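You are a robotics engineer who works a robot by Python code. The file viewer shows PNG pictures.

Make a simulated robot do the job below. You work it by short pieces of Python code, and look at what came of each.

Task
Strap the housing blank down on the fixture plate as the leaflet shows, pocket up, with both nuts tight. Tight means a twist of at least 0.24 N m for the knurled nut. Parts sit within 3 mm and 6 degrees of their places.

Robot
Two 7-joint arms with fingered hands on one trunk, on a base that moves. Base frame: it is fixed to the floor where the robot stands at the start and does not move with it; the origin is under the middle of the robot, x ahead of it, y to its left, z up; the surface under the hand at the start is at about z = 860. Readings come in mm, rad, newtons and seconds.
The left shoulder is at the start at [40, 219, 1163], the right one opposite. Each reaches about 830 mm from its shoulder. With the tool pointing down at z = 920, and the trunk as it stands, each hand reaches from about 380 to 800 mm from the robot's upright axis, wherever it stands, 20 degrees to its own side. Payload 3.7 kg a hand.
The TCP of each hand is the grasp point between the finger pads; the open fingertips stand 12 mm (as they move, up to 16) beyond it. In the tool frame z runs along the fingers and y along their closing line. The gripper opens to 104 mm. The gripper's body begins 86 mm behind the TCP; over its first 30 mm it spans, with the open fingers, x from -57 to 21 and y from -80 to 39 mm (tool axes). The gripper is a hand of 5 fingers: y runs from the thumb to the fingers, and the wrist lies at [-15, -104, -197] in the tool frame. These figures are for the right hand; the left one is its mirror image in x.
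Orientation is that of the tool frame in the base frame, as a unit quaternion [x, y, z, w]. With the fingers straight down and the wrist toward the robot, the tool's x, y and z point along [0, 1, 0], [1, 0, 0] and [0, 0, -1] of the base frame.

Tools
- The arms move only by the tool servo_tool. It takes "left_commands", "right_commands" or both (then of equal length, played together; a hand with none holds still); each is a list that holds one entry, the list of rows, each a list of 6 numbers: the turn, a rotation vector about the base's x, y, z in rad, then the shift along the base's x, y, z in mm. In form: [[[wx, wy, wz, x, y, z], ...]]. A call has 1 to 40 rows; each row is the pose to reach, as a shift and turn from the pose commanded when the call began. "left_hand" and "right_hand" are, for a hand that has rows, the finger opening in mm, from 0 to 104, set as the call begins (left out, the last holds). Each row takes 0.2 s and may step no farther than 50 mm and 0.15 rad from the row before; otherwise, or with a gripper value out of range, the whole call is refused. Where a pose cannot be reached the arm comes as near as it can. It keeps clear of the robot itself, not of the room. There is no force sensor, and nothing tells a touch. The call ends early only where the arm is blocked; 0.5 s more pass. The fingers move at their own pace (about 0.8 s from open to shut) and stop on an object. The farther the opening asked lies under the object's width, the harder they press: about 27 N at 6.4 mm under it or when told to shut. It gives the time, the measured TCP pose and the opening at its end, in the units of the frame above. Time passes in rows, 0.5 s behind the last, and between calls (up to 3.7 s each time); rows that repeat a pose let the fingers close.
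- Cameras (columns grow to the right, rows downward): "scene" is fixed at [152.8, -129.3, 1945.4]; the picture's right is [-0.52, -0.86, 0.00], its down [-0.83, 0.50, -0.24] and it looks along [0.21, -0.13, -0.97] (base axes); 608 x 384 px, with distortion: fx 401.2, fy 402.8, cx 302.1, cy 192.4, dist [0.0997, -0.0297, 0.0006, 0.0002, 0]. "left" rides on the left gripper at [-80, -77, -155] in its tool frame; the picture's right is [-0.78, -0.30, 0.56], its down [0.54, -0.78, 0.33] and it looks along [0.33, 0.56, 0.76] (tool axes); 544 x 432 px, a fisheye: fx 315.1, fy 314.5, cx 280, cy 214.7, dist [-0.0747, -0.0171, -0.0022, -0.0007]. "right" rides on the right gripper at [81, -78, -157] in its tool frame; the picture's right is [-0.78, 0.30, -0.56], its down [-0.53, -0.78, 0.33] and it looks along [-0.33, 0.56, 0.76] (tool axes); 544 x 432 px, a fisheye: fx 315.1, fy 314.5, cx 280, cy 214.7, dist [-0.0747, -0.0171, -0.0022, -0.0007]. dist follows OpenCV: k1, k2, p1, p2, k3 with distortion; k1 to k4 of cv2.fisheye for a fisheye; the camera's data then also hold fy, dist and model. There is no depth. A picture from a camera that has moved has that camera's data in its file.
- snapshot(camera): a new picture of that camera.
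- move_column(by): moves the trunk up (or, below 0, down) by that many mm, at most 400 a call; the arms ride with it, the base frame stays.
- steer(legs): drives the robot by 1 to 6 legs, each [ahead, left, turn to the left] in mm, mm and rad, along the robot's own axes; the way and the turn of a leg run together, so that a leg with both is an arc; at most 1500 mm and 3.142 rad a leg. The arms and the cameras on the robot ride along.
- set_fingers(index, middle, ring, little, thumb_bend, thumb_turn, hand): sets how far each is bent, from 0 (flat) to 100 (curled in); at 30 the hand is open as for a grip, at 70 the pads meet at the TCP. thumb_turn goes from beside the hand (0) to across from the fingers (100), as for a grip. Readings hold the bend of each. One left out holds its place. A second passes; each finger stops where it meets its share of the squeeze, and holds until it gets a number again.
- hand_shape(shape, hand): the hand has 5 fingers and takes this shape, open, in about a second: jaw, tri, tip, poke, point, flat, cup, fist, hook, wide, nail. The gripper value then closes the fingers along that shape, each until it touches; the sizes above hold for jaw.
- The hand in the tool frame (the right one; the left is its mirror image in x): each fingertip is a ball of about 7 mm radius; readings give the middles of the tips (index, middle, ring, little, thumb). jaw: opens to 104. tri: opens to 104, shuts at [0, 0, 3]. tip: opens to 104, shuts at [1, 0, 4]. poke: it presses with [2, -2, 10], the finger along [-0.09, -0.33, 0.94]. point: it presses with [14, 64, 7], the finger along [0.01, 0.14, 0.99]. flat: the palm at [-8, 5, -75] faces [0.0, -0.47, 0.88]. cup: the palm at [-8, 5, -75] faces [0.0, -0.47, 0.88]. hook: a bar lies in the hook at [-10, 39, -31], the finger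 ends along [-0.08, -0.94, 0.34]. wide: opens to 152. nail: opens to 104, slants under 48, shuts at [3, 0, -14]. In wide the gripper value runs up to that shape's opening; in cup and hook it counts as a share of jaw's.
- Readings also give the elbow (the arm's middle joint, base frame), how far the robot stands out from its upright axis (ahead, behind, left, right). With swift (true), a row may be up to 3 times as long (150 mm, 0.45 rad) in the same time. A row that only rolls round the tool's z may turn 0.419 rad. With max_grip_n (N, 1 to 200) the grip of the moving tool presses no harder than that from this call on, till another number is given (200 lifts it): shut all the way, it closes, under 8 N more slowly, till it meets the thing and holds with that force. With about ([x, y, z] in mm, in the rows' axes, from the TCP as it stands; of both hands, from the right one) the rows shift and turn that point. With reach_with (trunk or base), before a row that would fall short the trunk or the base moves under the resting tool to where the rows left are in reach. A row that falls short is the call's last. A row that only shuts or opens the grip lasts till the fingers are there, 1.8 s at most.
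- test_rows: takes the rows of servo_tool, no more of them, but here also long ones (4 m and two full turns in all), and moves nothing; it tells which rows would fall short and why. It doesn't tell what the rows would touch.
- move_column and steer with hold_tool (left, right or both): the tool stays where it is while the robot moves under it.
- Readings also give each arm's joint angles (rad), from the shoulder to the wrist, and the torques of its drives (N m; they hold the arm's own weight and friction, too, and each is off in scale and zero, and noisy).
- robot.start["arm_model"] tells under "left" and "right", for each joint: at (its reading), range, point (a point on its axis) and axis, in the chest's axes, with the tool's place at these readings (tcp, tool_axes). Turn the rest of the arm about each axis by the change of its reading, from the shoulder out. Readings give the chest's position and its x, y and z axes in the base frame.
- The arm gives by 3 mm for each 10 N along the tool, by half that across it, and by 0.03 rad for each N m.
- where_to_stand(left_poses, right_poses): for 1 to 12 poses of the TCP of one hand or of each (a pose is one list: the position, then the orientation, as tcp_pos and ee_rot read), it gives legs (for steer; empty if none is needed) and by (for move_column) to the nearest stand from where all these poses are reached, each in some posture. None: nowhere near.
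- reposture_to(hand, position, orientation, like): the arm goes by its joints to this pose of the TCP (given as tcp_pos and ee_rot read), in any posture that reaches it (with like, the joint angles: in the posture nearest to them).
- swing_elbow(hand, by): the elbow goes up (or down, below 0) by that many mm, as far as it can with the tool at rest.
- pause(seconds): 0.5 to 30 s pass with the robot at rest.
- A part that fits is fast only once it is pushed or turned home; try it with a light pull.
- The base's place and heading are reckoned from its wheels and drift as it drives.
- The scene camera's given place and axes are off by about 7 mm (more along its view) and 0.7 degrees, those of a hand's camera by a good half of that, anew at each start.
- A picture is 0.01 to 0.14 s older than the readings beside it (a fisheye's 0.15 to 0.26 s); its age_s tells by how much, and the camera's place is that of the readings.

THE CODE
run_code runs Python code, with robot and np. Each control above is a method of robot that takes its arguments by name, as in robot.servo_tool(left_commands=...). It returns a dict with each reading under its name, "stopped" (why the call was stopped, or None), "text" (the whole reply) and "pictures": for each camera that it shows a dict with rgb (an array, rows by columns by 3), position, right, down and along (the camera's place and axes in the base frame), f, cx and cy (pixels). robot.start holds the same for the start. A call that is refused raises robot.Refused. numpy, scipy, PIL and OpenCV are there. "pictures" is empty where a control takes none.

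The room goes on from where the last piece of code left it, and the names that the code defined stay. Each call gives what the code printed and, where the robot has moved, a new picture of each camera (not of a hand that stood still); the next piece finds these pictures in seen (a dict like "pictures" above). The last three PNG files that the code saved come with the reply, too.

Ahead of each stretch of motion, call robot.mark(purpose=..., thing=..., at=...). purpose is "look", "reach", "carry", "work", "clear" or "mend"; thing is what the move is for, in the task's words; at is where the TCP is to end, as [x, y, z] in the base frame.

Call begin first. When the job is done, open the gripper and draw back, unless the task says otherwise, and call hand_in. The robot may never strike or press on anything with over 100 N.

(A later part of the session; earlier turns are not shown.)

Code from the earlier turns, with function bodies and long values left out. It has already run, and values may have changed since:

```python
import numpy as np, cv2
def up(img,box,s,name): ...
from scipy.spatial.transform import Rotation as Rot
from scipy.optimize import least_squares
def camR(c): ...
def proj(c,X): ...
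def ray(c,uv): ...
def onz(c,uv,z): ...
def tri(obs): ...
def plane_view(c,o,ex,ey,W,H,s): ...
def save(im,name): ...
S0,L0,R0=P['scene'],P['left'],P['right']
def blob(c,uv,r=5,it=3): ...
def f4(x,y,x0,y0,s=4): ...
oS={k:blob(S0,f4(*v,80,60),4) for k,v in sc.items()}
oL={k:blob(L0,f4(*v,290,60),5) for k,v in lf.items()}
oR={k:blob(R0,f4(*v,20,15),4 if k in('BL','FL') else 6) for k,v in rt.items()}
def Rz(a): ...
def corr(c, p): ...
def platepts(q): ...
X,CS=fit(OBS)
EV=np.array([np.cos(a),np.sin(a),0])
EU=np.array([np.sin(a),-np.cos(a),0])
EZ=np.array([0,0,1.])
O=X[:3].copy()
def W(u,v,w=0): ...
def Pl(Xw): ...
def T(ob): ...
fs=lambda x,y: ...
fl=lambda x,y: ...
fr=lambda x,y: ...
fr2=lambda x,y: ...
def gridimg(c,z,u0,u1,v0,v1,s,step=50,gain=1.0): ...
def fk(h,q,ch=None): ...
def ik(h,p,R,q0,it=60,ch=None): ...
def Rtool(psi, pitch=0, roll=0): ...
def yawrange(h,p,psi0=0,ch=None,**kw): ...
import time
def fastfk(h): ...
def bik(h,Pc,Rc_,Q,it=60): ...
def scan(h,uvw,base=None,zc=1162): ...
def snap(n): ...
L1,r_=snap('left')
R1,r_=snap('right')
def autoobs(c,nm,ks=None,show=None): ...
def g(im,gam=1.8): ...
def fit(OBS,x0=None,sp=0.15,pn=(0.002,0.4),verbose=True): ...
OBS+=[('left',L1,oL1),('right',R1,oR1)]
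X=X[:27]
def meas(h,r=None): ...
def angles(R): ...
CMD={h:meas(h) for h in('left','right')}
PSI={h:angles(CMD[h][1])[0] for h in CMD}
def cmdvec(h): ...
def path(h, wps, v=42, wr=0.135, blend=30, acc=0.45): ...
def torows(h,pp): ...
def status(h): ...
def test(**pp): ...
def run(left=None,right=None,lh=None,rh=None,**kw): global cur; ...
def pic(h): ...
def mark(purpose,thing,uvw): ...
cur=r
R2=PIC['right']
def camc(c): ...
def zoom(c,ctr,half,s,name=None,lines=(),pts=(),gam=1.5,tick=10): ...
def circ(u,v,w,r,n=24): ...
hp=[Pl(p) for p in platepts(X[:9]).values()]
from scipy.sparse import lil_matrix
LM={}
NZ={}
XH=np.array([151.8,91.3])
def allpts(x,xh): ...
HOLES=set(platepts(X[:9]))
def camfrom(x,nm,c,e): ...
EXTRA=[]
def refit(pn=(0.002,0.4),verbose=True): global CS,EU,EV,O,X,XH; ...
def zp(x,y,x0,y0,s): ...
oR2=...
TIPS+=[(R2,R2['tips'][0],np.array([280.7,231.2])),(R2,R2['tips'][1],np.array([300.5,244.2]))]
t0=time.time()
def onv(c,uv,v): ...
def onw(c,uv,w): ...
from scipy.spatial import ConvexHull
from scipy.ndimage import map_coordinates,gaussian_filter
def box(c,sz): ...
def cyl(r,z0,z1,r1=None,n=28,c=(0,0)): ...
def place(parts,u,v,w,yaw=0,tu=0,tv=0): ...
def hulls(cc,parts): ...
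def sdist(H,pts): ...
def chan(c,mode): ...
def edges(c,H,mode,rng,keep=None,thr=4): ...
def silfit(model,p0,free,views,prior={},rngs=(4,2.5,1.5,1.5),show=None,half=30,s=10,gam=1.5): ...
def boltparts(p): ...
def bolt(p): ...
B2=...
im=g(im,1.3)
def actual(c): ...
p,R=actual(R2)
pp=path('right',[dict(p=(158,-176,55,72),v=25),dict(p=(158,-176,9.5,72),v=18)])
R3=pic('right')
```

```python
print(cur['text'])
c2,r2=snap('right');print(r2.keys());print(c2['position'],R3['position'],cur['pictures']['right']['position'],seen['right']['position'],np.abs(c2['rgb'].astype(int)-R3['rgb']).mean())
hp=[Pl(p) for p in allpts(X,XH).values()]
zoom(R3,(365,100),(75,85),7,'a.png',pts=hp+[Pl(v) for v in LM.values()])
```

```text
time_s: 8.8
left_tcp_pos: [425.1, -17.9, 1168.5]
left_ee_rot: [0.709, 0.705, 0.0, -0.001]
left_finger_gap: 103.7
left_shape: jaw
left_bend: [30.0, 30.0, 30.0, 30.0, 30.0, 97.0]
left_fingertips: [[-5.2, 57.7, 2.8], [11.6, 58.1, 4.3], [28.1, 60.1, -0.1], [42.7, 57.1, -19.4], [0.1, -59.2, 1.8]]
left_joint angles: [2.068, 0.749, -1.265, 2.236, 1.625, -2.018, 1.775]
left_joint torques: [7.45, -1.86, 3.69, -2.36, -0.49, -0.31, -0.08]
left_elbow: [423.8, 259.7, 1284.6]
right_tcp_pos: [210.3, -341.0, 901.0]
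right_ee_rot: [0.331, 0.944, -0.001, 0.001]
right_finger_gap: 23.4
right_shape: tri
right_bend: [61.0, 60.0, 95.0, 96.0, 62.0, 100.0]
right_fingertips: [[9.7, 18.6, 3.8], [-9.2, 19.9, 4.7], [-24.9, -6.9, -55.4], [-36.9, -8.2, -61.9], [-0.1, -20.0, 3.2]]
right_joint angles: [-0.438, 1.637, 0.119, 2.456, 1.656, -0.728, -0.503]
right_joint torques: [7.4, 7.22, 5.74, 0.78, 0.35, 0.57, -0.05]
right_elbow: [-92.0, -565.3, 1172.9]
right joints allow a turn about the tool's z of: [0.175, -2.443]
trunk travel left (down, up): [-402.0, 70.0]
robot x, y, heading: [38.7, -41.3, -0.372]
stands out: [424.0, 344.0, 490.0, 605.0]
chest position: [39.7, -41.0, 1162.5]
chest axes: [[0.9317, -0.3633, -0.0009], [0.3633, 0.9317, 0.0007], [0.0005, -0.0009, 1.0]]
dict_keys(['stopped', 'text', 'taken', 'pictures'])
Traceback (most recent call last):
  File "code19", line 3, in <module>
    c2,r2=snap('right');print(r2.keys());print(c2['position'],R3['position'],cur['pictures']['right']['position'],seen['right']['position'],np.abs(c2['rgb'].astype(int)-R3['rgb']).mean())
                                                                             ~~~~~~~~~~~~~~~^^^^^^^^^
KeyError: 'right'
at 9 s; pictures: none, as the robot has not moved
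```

```python
print(c2['position'],R3['position'],seen['right']['position'],np.abs(c2['rgb'].astype(int)-R3['rgb']).mean(),np.abs(seen['right']['rgb'].astype(int)-R3['rgb']).mean())
hp=[Pl(p) for p in allpts(X,XH).values()]
zoom(R3,(365,100),(75,85),7,'a.png',pts=hp+[Pl(v) for v in LM.values()])
```

```text
[  98.  -350.7 1058.7] [  98.  -350.7 1058.7] [  98.  -350.7 1058.7] 12.517032044299201 13.53090107570806
a.png x0,y0,s 290 15 7
at 9 s; pictures: a.png
```

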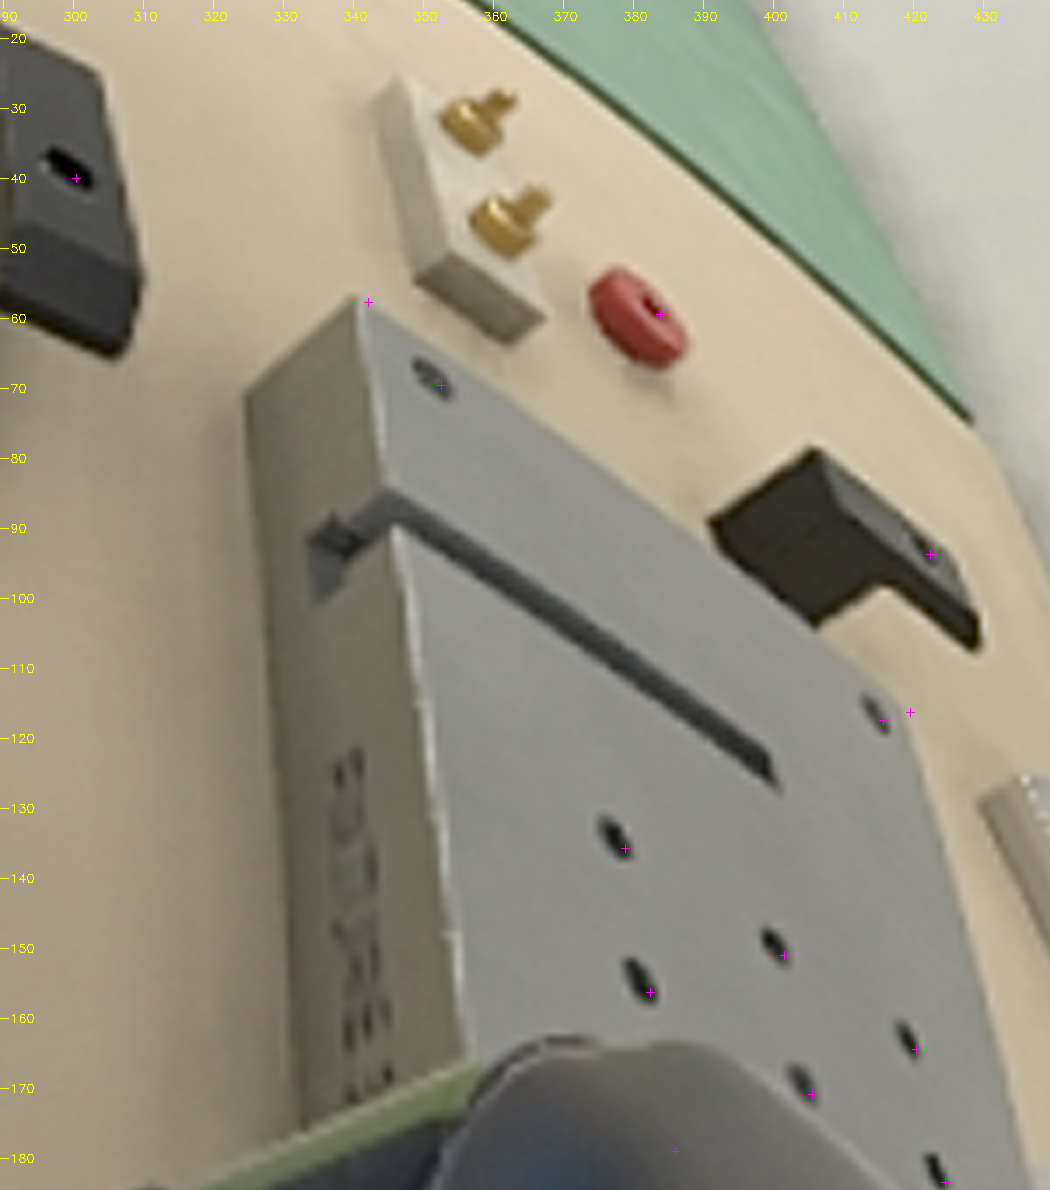

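```python
c3,_=snap('right')
for c in(R3,c2,c3,seen['right']):print(c['age_s'],c['rgb'].mean(),blob(c,(377.5,134),5),blob(c,(381,154.5),5),blob(c,(400,149.5),5))
def addobs(c,ks,man={},rf=True):
    o=autoobs(c,c['name'],ks) if ks else {};o.update({k:np.array(v,float) for k,v in man.items()})
    OBS.append((c['name'],c,o));CS.append(corr(c,X[15:21] if c['name']=='left' else X[21:27]))
    if rf:refit()
    return o
addobs(R3,['FL','fl','fc','ml','mc','bl','bc','BL'],dict(sBh=zp(69,168,290,15,7),nL=zp(653,305,290,15,7),cFL=zp(357,296,290,15,7)))
TIPS+=[(R3,R3['tips'][0],zp(482,722,180,100,5))]
def notin(*polys):
    from matplotlib.path import Path
    return lambda pts:~np.any([Path(np.array(p)).contains_points(pts) for p in polys],0)
def notin(*polys): return lambda pts:np.array([all(cv2.pointPolygonTest(np.array(p,np.float32),(float(x),float(y)),False)<0 for p in polys) for x,y in pts],bool)
B2=silfit(bolt,B2,['u','v','w','yaw','hw','hl','hh','rs','rt','H','tl'],[(R3,'dark',notin([(255,290),(290,287),(290,320),(255,320)],[(285,250),(315,250),(315,261),(285,272)],[(315,272),(330,260),(340,290)])),(R2,'dark'),(R1,'dark')],prior=dict(hh=3,tl=5,w=3),show='a.png',half=52,s=6)
p,R=actual(R3);print(Pl(p),Pl(p)-Pl(CMD['right'][0]),'bolt in tool',R.T@(W(B2['u'],B2['v'],B2['w'])-p))
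```

```text
0.178 93.19180481799201 [377.29 134.29] [381.01 154.84] [400.38 149.81]
0.178 80.68658513752723 [377.3  134.27] [381.03 154.84] [400.36 149.78]
0.178 80.71798123184459 [377.3  134.28] [381.02 154.84] [400.38 149.81]
0.178 79.67309623502179 [377.3  134.28] [381.02 154.83] [400.37 149.8 ]
plate [ 434.11 -256.13  890.23   -0.37   30.25   45.34  136.21   72.68    0.07] -20.94 [150.19  89.78] sd [1.44 0.91 1.59 0.   0.12] drift [-0.64  0.42] 0.14
scene [-0.1 -0.2  0.4] [ 0.03  0.37 -8.75] sd [0.18 0.18 0.2 ] [3.36 3.44 3.09]
left [ 0.08 -0.71 -0.12] [ 1.86  1.71 -7.41] sd [0.2  0.22 0.18] [1.67 1.68 1.89]
right [ 0.15  0.42 -0.44] [-1.56 -3.46 -1.48] sd [0.14 0.11 0.16] [0.64 0.68 1.38]
cost 44.2 last noise [-0.05 -0.03 -0.11] [ 0.18 -0.59  0.09] {'bl': [0.2, 0.1], 'bc': [0.1, 0.0], 'ml': [-0.2, -0.1], 'mc': [0.1, 0.1], 'fl': [0.1, 0.1], 'fc': [0.0, 0.0], 'BL': [-0.2, -0.2], 'FL': [-0.0, 0.0], 'sBh': [-0.1, 0.3], 'nL': [0.0, 0.2], 'cFL': [0.3, -0.1]}
{'u': (158.98, 0.06), 'v': (-176.99, 0.11), 'w': (-35.12, 0.38), 'yaw': (-23.75, 0.39), 'hw': (17.78, 0.19), 'hl': (29.33, 0.18), 'hh': (7.85, 0.52), 'rs': (4.44, 0.07), 'rt': (4.74, 0.06), 'H': (80.1, 0.34), 'tl': (24.59, 1.31)} n [224, 218, 86] med 0.2
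[ 159.73 -178.31   10.86] [ 0.53 -2.68  0.97] bolt in tool [-0.88  1.19 45.98]
at 9 s; pictures: a.png
```

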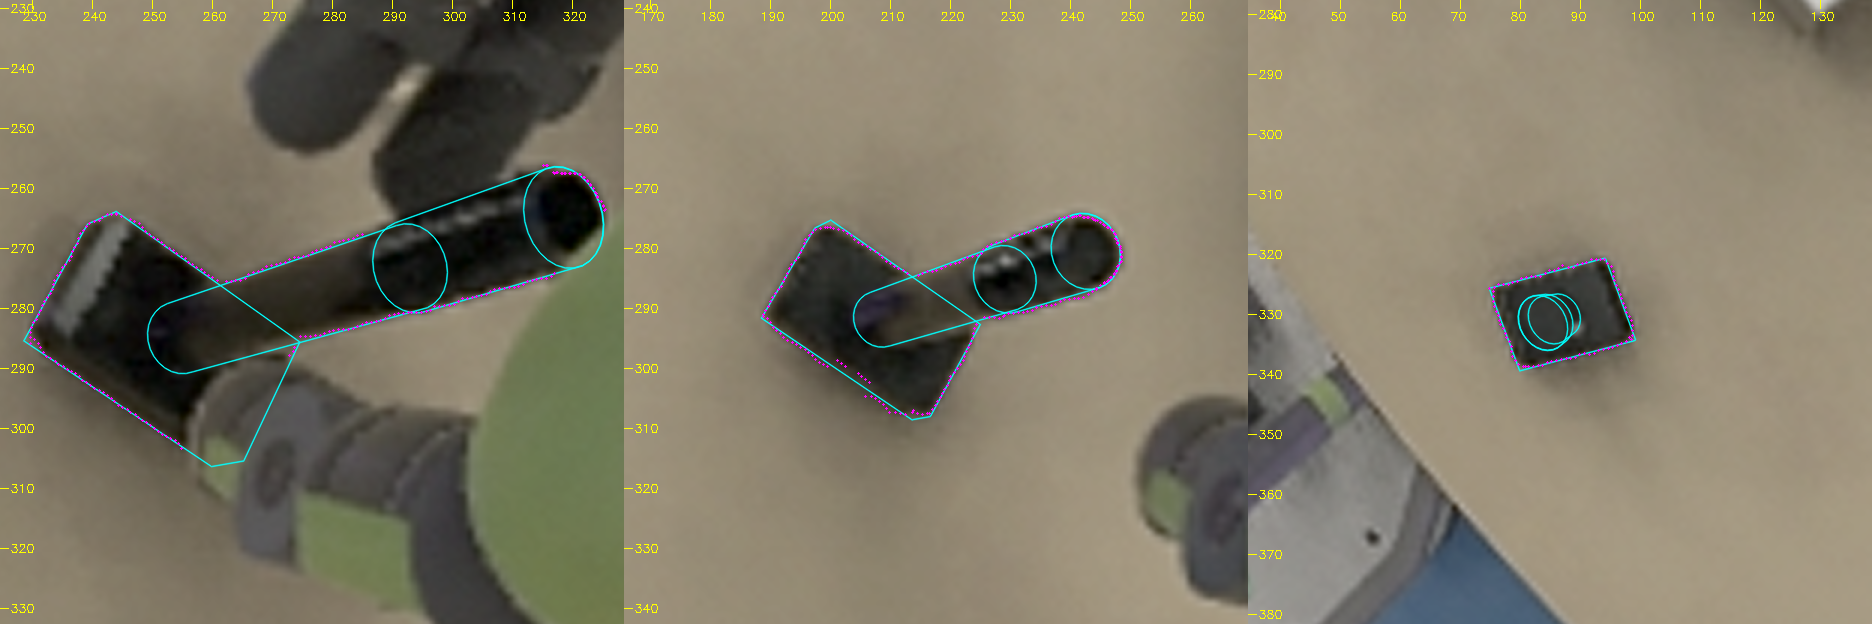

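```python
v=cmdvec('right');v[:2]+=[0.2,0.7]
run(right=[v],rh=0,max_grip_n=20);print(cur['right_fingertips'],cur['right_bend'])
R4=pic('right');addobs(R4,['FL','fl','fc','ml','mc','bl','bc','BL'])
zoom(R4,(280,275),60,9,'a.png',lines=[])
```

```text
t 10.1 rows 1 stopped None
["right joints allow a turn about the tool's z of: [0.175, -2.443]"]
right at [ 159.21 -176.35   10.47] [72.29 -0.08 -0.22] err [-0.19 -1.42  0.57] [0.23 0.01 0.22] gap 1.5 elbow [ 476. -379.  291.] q [-0.457, 1.656, 0.124, 2.452, 1.66, -0.703, -0.504]
[[9.4, 8.6, 3.7], [-8.9, 7.0, 3.4], [-24.9, -6.9, -57.6], [-35.2, -7.3, -63.1], [-0.5, -7.2, 2.7]] [69.0, 70.0, 96.0, 97.0, 71.0, 100.0]
plate [ 433.39 -256.6   891.03   -0.37   30.17   45.23  135.88   72.52    0.07] -20.94 [149.84  89.59] sd [1.36 0.84 1.42 0.   0.11] drift [-0.58  0.44] 0.13
scene [-0.09 -0.22  0.41] [ 0.21  0.42 -7.04] sd [0.18 0.18 0.2 ] [3.36 3.44 2.92]
left [ 0.08 -0.73 -0.12] [ 2.68  1.8  -7.72] sd [0.19 0.22 0.18] [1.67 1.66 1.84]
right [ 0.12  0.41 -0.43] [-1.63 -2.97 -1.49] sd [0.13 0.1  0.15] [0.52 0.62 1.31]
cost 48.3 last noise [-0.    0.06  0.07] [-0.23 -0.01 -0.31] {'bl': [0.1, 0.0], 'bc': [0.0, -0.0], 'ml': [-0.2, -0.2], 'mc': [-0.0, 0.2], 'fl': [0.0, 0.0], 'fc': [-0.1, 0.1], 'BL': [-0.0, -0.1], 'FL': [0.1, -0.0]}
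a.png x0,y0,s 220 215 9
at 10 s; pictures: scene, right, a.png
```

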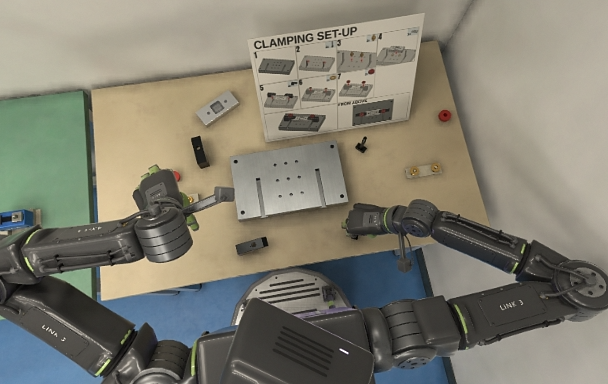

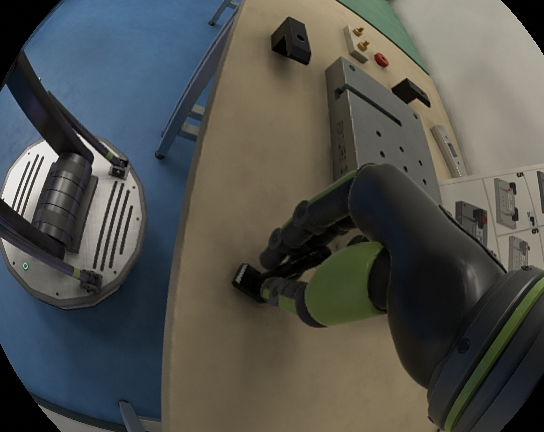

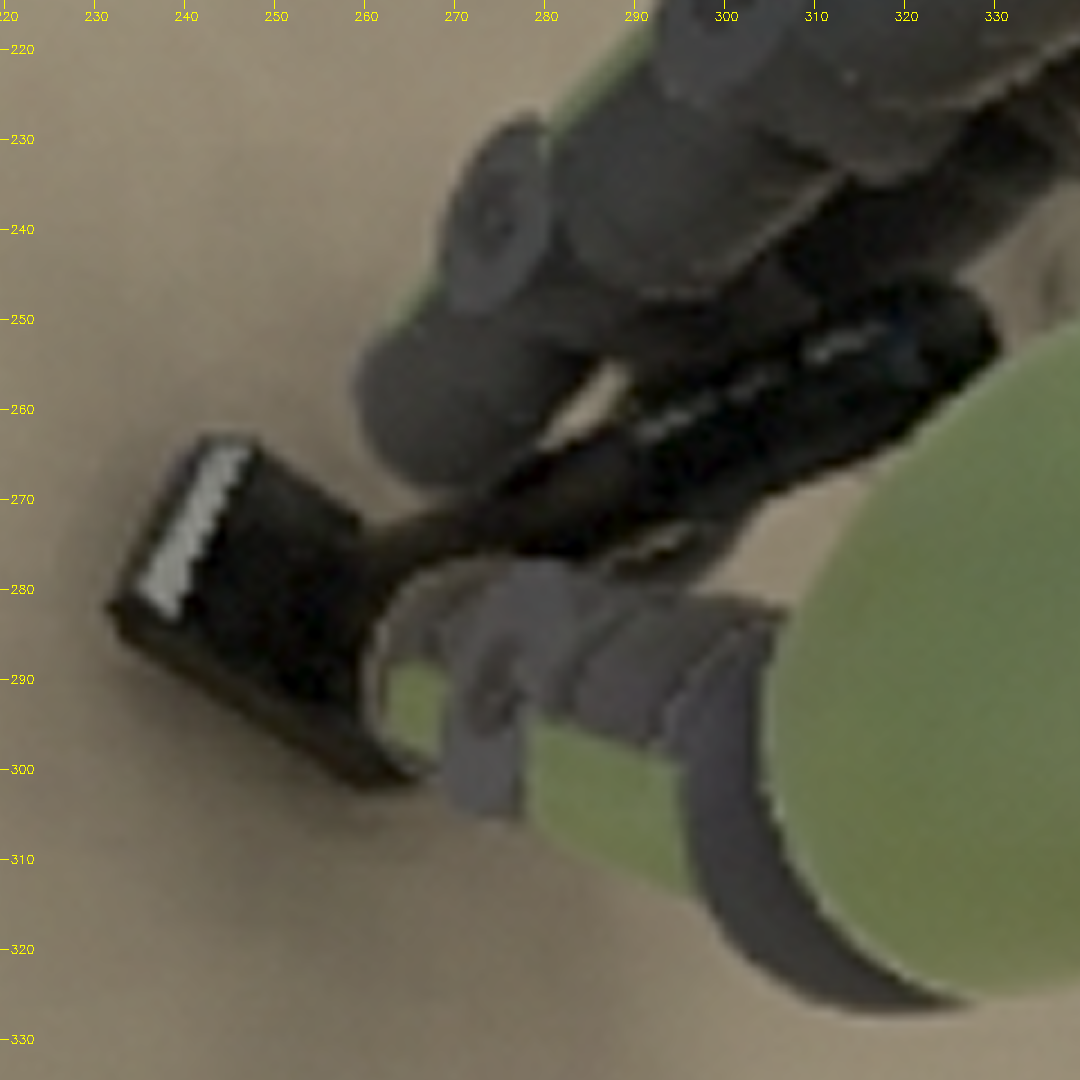

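```python
p,R=actual(R4);print(Pl(p))
B2=silfit(bolt,B2,['u','v','w','yaw'],[(R3,'dark',notin([(255,290),(290,287),(290,320),(255,320)],[(285,250),(315,250),(315,261),(285,272)],[(315,272),(330,260),(340,290)])),(R2,'dark'),(R1,'dark')])
def bolt_t(p): return bolt(p)
Bh=dict(B2,tu=0,tv=-4,w=B2['w']+0.7)
keep=notin([(259,276),(275,274),(300,276),(300,310),(266,310),(259,295)],[(255,240),(275,240),(280,263),(272,271),(255,269)],[(286,240),(321,235),(321,247),(286,262)],[(322,263),(332,252),(340,280)],[(280,276),(303,269),(303,285),(280,285)])
Bh=silfit(bolt,Bh,['u','v','w','yaw','tu','tv'],[(R4,'dark',keep)],prior=dict(w=0.3,tu=5,tv=5),show='a.png',half=56,s=9,gam=2)
def inhand(c,q,u='u'):
    p,R=actual(c);M=np.c_[EU,EV,EZ];Ro=M@Rot.from_rotvec(np.radians([q.get('tu',0),q.get('tv',0),0])).as_matrix()@Rz(np.radians(q.get('yaw',0)))
    return R.T@(W(q['u'],q['v'],q['w'])-p),R.T@Ro
t_,R_=inhand(R4,Bh);print(t_,R_, 'axis at tips',t_+R_[:,2]*42)
```

```text
[ 158.62 -176.05    9.36]
{'u': (158.59, 0.05), 'v': (-176.43, 0.09), 'w': (-35.61, 0.18), 'yaw': (-23.81, 0.39)} n [223, 218, 87] med 0.2
{'u': (157.53, 0.1), 'v': (-175.64, 0.16), 'w': (-34.96, 0.3), 'yaw': (-22.24, 0.52), 'tu': (-1.88, 0.2), 'tv': (-4.23, 0.11)} n [177] med 0.19
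[ 0.07  1.13 44.32] [[ 0.08 -1.   -0.01]
 [-0.99 -0.08  0.08]
 [-0.08  0.01 -1.  ]] axis at tips [-0.43  4.53  2.46]
at 10 s; pictures: a.png
```

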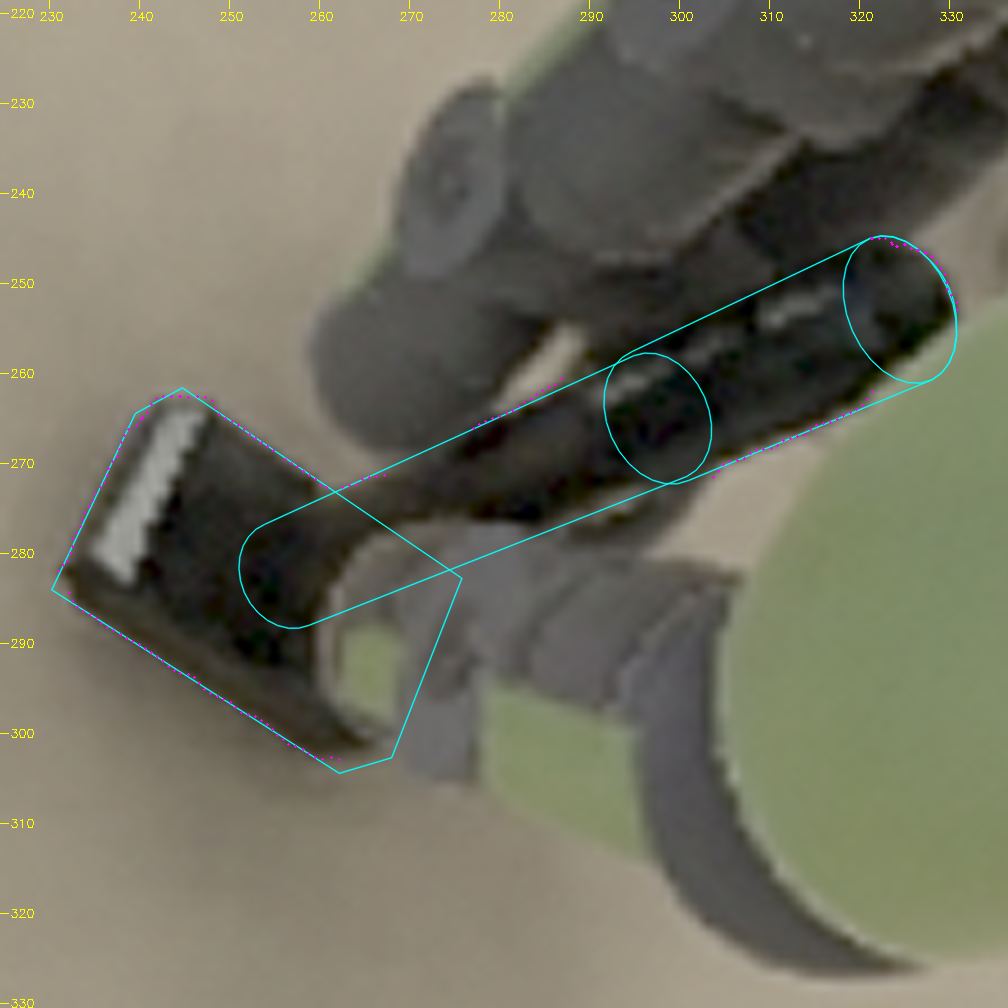

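```python
def avgpic(c,n=6):
    ims=[c['rgb'].astype(float)]
    for i in range(n):
        im=snap(c['name'])[0]['rgb'].astype(float);ims.append(im*ims[0].mean()/im.mean())
    c['rgb']=np.clip(np.mean(ims,0),0,255).astype(np.uint8)
avgpic(R4)
def face(c,uc,name=None,Wd=60,s=12):
    im=plane_view(camc(c),W(uc,-XH[1],-18),EU,-EZ,Wd,50,s).astype(float);lo,hi=np.percentile(im,[1,90]);im=np.clip((im-lo)/(hi-lo)*200+20,0,255).astype(np.uint8)
    for w_ in range(0,-40,-5):cv2.line(im,(0,int((7-w_)*s)),(30,int((7-w_)*s)),(255,255,0));cv2.putText(im,str(w_),(32,int((7-w_)*s)+4),0,0.5,(255,255,0))
    for u_ in range(int((uc-Wd/2)//5*5+5),int(uc+Wd/2),5):x=int((u_-uc+Wd/2)*s);cv2.line(im,(x,0),(x,20),(255,255,0));cv2.putText(im,str(u_),(x-14,34),0,0.45,(255,255,0))
    return im
save(np.hstack([face(R3,-83),face(R4,-83)]),'a.png')
def prof(c,p0,p1,off,n=30):
    t=np.linspace(0,1,400);I=c['rgb'].astype(float).mean(2);out=0
    for k in np.linspace(0,1,n):
        pts=np.array(p0)+t[:,None]*(np.array(p1)-p0)+k*np.array(off);q=proj(camc(c),O+pts@np.array([EU,EV,EZ]));out=out+map_coordinates(I,[q[:,1],q[:,0]],order=3)/n
    gr=np.gradient(out);L=np.array(p0)+t[:,None]*(np.array(p1)-p0);return L[gr.argmin()],L[gr.argmax()]
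for c in(R0,R1,S0):print(c['name'],prof(c,(70,-70,0),(97,-70,0),(0,70,0)),prof(c,(-97,-70,0),(-70,-70,0),(0,70,0)))
for c in(L0,L1,R2,R3,R4):print(c['name'],prof(c,(-97,-70,0),(-70,-70,0),(0,70,0)),prof(c,(-85,8,0),(-85,25,0),(4,0,0))[1])
```

```text
right (array([ 76.9, -70. ,   0. ]), array([ 88.34, -70.  ,   0.  ])) (array([-88.27, -70.  ,   0.  ]), array([-76.97, -70.  ,   0.  ]))
right (array([ 76.97, -70.  ,   0.  ]), array([ 88.34, -70.  ,   0.  ])) (array([-88.27, -70.  ,   0.  ]), array([-76.9, -70. ,   0. ]))
scene (array([ 77.04, -70.  ,   0.  ]), array([ 88.61, -70.  ,   0.  ])) (array([-88.95, -70.  ,   0.  ]), array([-77.11, -70.  ,   0.  ]))
left (array([-88.34, -70.  ,   0.  ]), array([-76.5, -70. ,   0. ])) [-85.    15.41   0.  ]
left (array([-88.47, -70.  ,   0.  ]), array([-76.63, -70.  ,   0.  ])) [-85.    15.71   0.  ]
right (array([-88.2, -70. ,   0. ]), array([-77.11, -70.  ,   0.  ])) [-85.    15.71   0.  ]
right (array([-88., -70.,   0.]), array([-76.83, -70.  ,   0.  ])) [-85.   14.6   0. ]
right (array([-87.86, -70.  ,   0.  ]), array([-76.83, -70.  ,   0.  ])) [-85.    15.58   0.  ]
at 10 s; pictures: a.png
```

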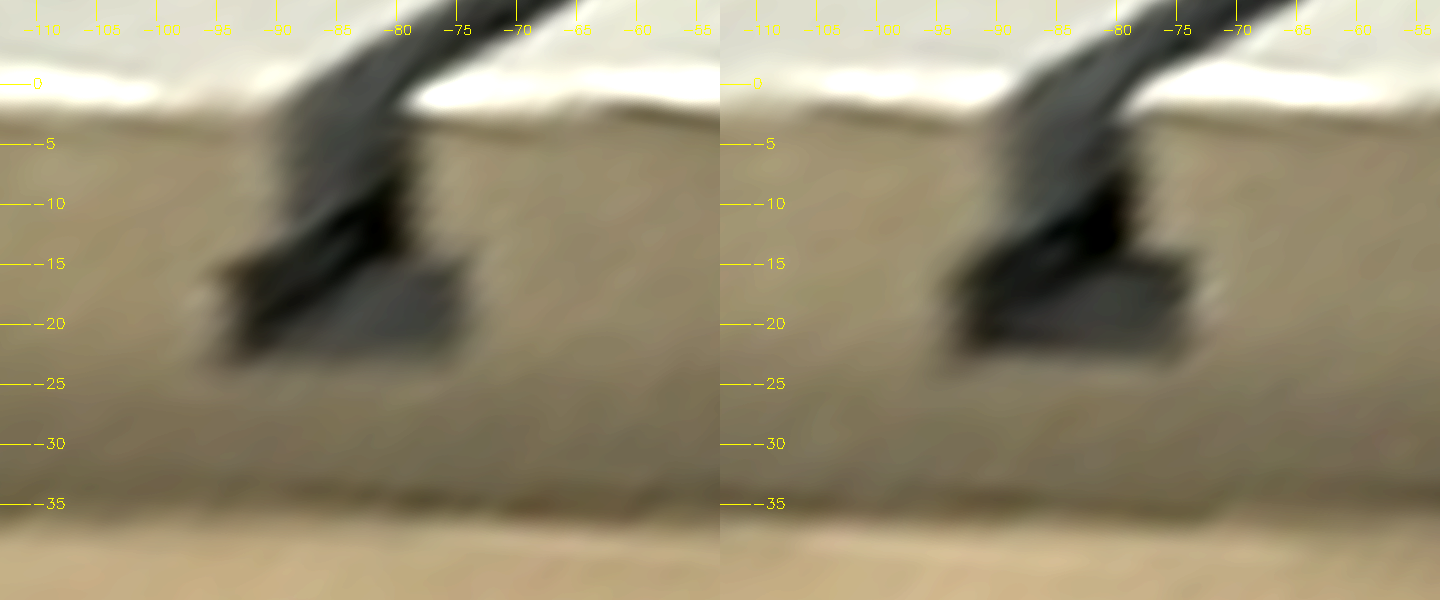

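```python
def handfor(h,ih,u,v,w,yaw=0,tu=0,tv=0,ref=None):
    t_,R_=ih;M=np.c_[EU,EV,EZ];Ro=M@Rot.from_rotvec(np.radians([tu,tv,0])).as_matrix()@Rz(np.radians(yaw))
    R=Ro@R_.T;p=W(u,v,w)-R@t_;a=angles(R);ref=PSI[h] if ref is None else ref;a[0]+=360*np.round((ref-a[0])/360);return np.r_[Pl(p),a]
IH=inhand(R4,Bh)
tg=handfor('right',IH,82.6,-113,-21.8);print(tg)
v=cmdvec('right');v[2]+=20
pp=path('right',[dict(p=v,v=15),dict(p=tg,v=28)],blend=12)
test(right=np.vstack([pp,path('right',[tg,tg+[0,113,0,0,0,0]])[-6:]]))
mark('carry','T-bolt',tg+[0,113,0,0,0,0])
run(right=pp)
R5=pic('right');avgpic(R5,4);zoom(R5,(300,220),(120,130),5,'a.png',pts=[Pl(p) for p in allpts(X,XH).values()])
```

```text
[  87.33 -113.08   22.28   94.57   -4.64   -0.69]
every row is in reach
right fingertips at the last pose, as now bent (base frame): [[395.0, -327.0, 910.0], [412.0, -333.0, 911.0], [421.0, -355.0, 970.0], [431.0, -360.0, 976.0], [399.0, -344.0, 910.0]]
t 12.5 rows 7 stopped None
["right joints allow a turn about the tool's z of: [0.698, -1.222]"]
right at [  87.68 -113.55   21.97] [94.46 -4.62 -0.72] err [ 0.35 -0.47 -0.31] [ 0.04 -0.02 -0.12] gap 0.1 elbow [ 418. -243.  350.] q [-1.061, 2.15, 0.716, 2.159, 2.328, -0.574, -1.154]
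a.png x0,y0,s 180 90 5
at 13 s; pictures: scene, right, a.png
```

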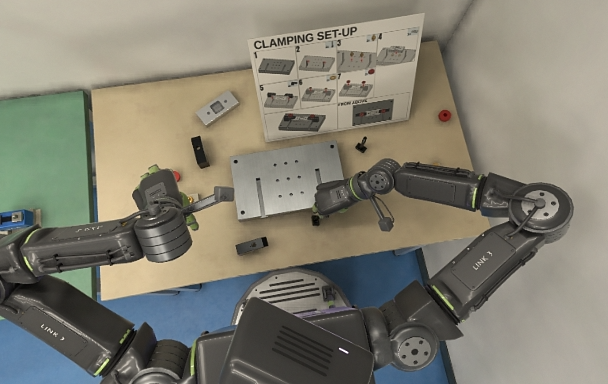

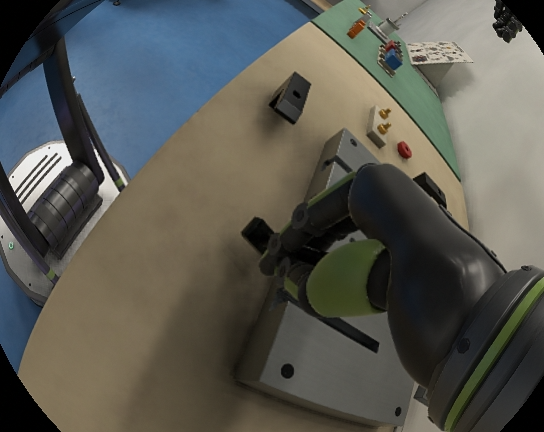

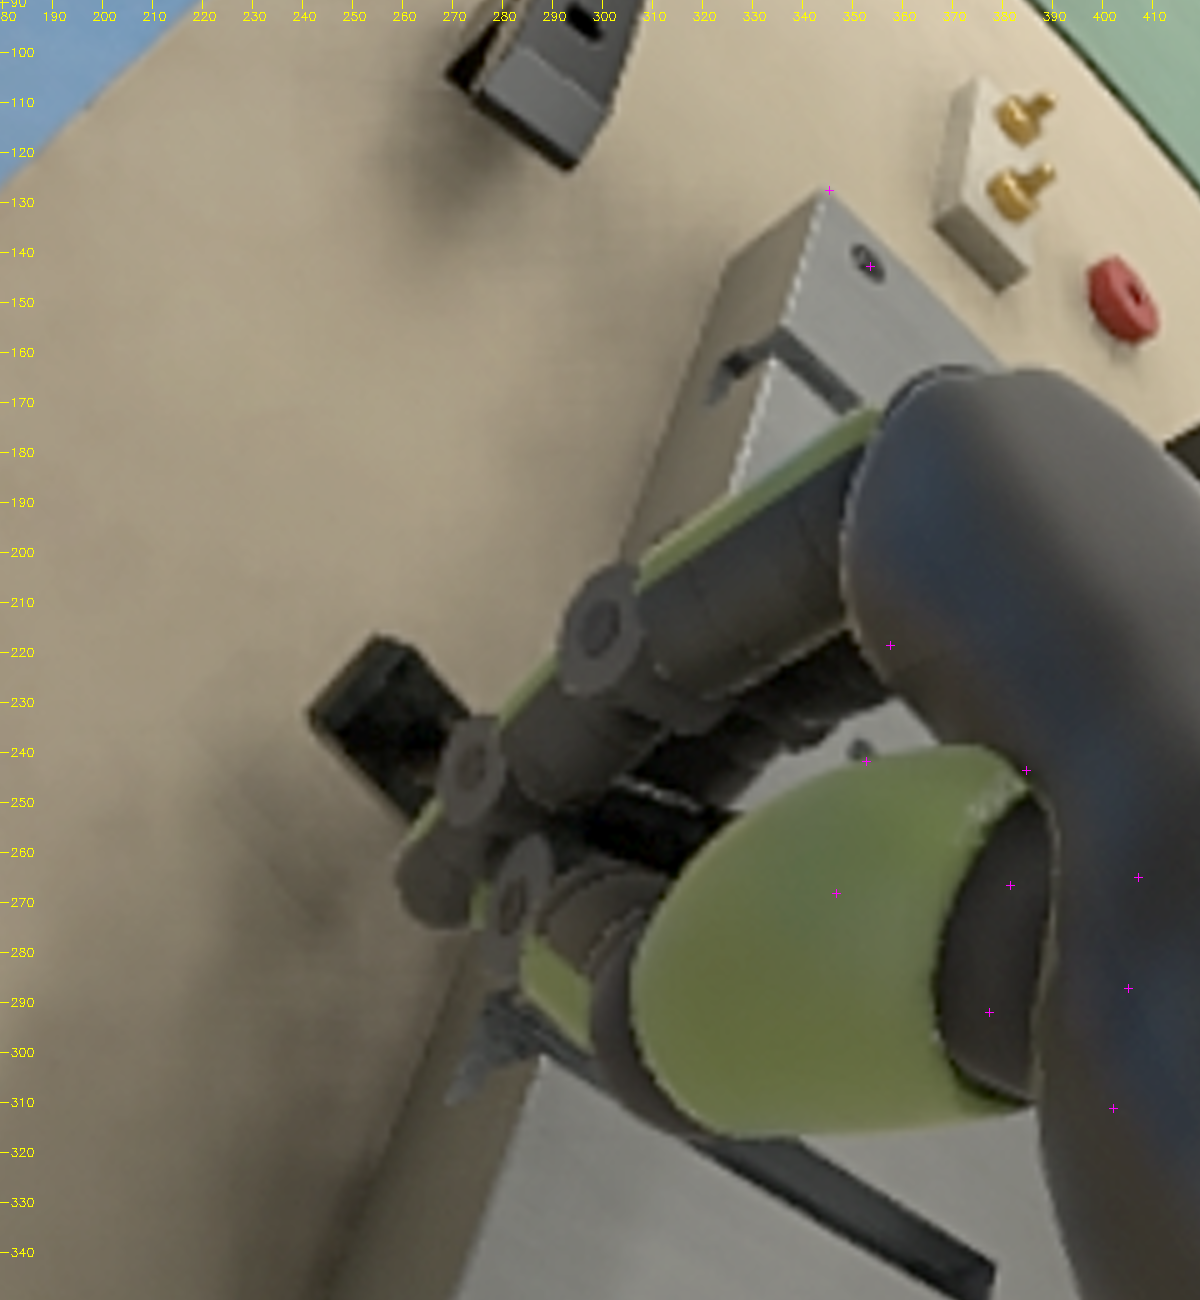

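```python
print(cur['right_fingertips'],cur['right_bend'])
L2=pic('left');S2=pic('scene');avgpic(S2,4)
addobs(R5,['FL','FR','BR'],dict(nL=zp(1136,295,180,90,5),cFL=zp(825,189,180,90,5)))
zoom(R5,(295,255),62,9,'a.png',gam=2.2)
zoom(S2,(322,208),30,16,'b.png',gam=2.0)
save(g(L2['rgb'],1.3),'c.png');print(proj(camc(L2),W(60,-113,-10)))
```

```text
[[7.8, 2.2, 2.6], [-8.6, 0.2, 1.8], [-24.8, -5.1, -64.7], [-36.9, -6.0, -70.8], [2.2, 5.9, -0.9]] [71.0, 72.0, 100.0, 100.0, 75.0, 100.0]
plate [ 432.31 -256.87  891.85   -0.36   30.1    45.12  135.6    72.35    0.1 ] -20.84 [149.41  89.4 ] sd [1.   0.75 1.15 0.   0.1 ] drift [-0.78  0.46] 0.13
scene [-0.08 -0.24  0.51] [ 0.49  0.45 -5.61] sd [0.18 0.18 0.18] [3.36 3.43 2.77]
left [ 0.14 -0.71 -0.07] [ 3.56  2.06 -8.37] sd [0.18 0.22 0.17] [1.65 1.59 1.57]
right [ 0.04  0.42 -0.36] [-1.5  -2.4  -1.38] sd [0.11 0.09 0.13] [0.49 0.55 0.93]
cost 52.9 last noise [ 0.02 -0.   -0.01] [ 0.25  0.08 -0.31] {'BR': [-0.0, -0.2], 'FL': [0.0, 0.3], 'FR': [-0.1, 0.0], 'nL': [0.0, -0.4], 'cFL': [0.6, -0.3]}
a.png x0,y0,s 233 193 9
b.png x0,y0,s 292 178 16
[555.18 273.4 ]
at 13 s; pictures: a.png, b.png, c.png
```

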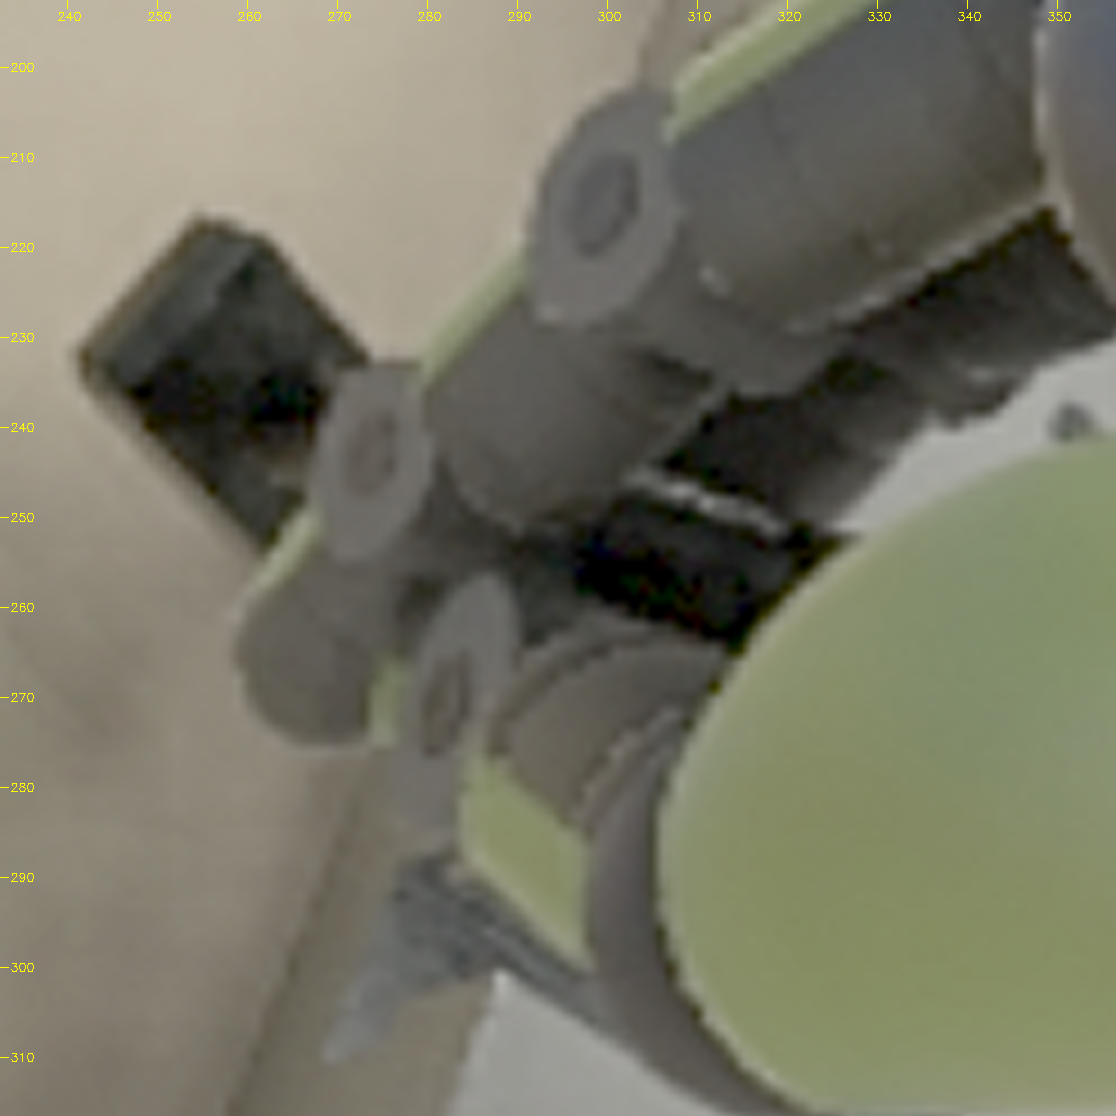

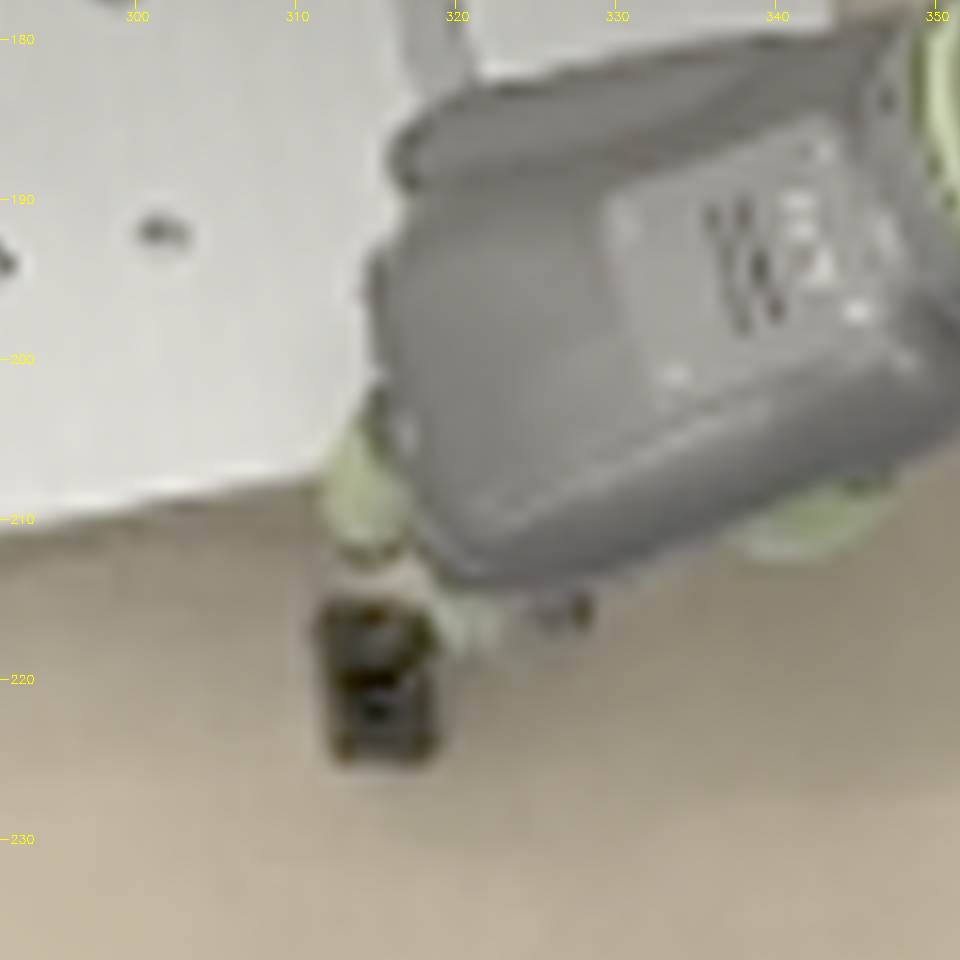

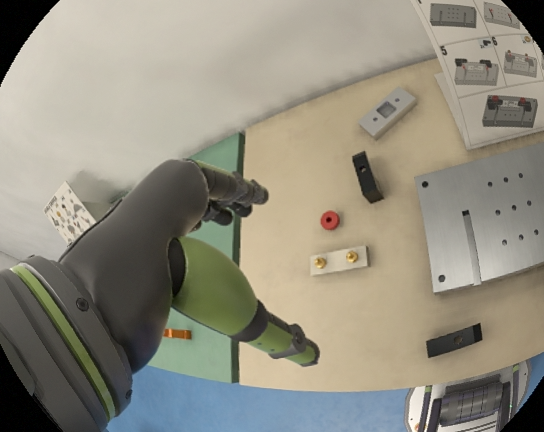

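```python
def inpoly(*polys):
    f=notin(*polys);return lambda pts:~f(pts)
k5=inpoly([(235,230),(255,210),(275,232),(268,234),(264,250),(260,256)],[(293,256),(314,261),(313,267),(292,262)],[(301,241),(329,250),(328,255),(300,247)])
kS=inpoly([(308,213),(317,213),(317,217),(321,219),(322,229),(308,229)])
p,R=actual(R5);print(Pl(p))
print('head centre',Pl(tri([(camc(R5),(261,238.5)),(camc(S2),(315.2,220.2))])[0]))
q0=dict(B2,u=48,v=-125,w=-10,yaw=0,tu=-10,tv=35)
best=[]
for tv,tu in((25,-15),(35,-10),(45,0)):
    q0.update(tv=tv,tu=tu);hc=Pl(tri([(camc(R5),(260,238)),(camc(S2),(315.2,220.2))])[0]);q0.update(u=hc[0]-2,v=hc[1],w=hc[2]-4)
    best.append(silfit(bolt,q0,['u','v','w','yaw','tu','tv'],[(R5,'dark',k5),(S2,'dark',kS)],rngs=(5,4,3,2,1.5,1.5),show='f%d.png'%tv,half=56,s=8,gam=2))
for q in best:
    t_,R_=inhand(R5,q);print(t_,R_[:,2],[t_+R_[:,2]*s for s in(40,50,60,80)])
```

```text
[  86.68 -112.59   20.84]
head centre [  53.69 -125.72   -6.18]
{'u': (50.22, 0.45), 'v': (-126.0, 0.25), 'w': (-10.31, 0.62), 'yaw': (0.3, 0.98), 'tu': (-18.15, 1.28), 'tv': (26.72, 0.47)} n [143, 39] med 0.37
{'u': (50.1, 0.47), 'v': (-126.31, 0.32), 'w': (-8.71, 0.65), 'yaw': (-0.92, 1.03), 'tu': (-17.98, 2.23), 'tv': (39.09, 0.61)} n [98, 37] med 0.29
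{'u': (50.2, 0.48), 'v': (-126.31, 0.51), 'w': (-9.27, 0.67), 'yaw': (-0.48, 1.41), 'tu': (-18.43, 3.91), 'tv': (35.08, 1.29)} n [95, 38] med 0.23
[11.   34.74 33.93] [-0.28 -0.39 -0.88] [array([-0.06, 18.99, -1.13]), array([-2.82, 15.05, -9.9 ]), array([ -5.58,  11.11, -18.66]), array([-11.11,   3.23, -36.2 ])]
[11.28 35.01 32.35] [-0.25 -0.58 -0.78] [array([ 1.42, 11.86,  1.26]), array([-1.04,  6.08, -6.52]), array([ -3.51,   0.29, -14.29]), array([ -8.44, -11.29, -29.84])]
[11.3  34.86 32.9 ] [-0.26 -0.52 -0.81] [array([ 0.79, 14.  ,  0.43]), array([-1.84,  8.79, -7.69]), array([ -4.46,   3.57, -15.81]), array([ -9.72,  -6.86, -32.04])]
at 13 s; pictures: f25.png, f35.png, f45.png
```

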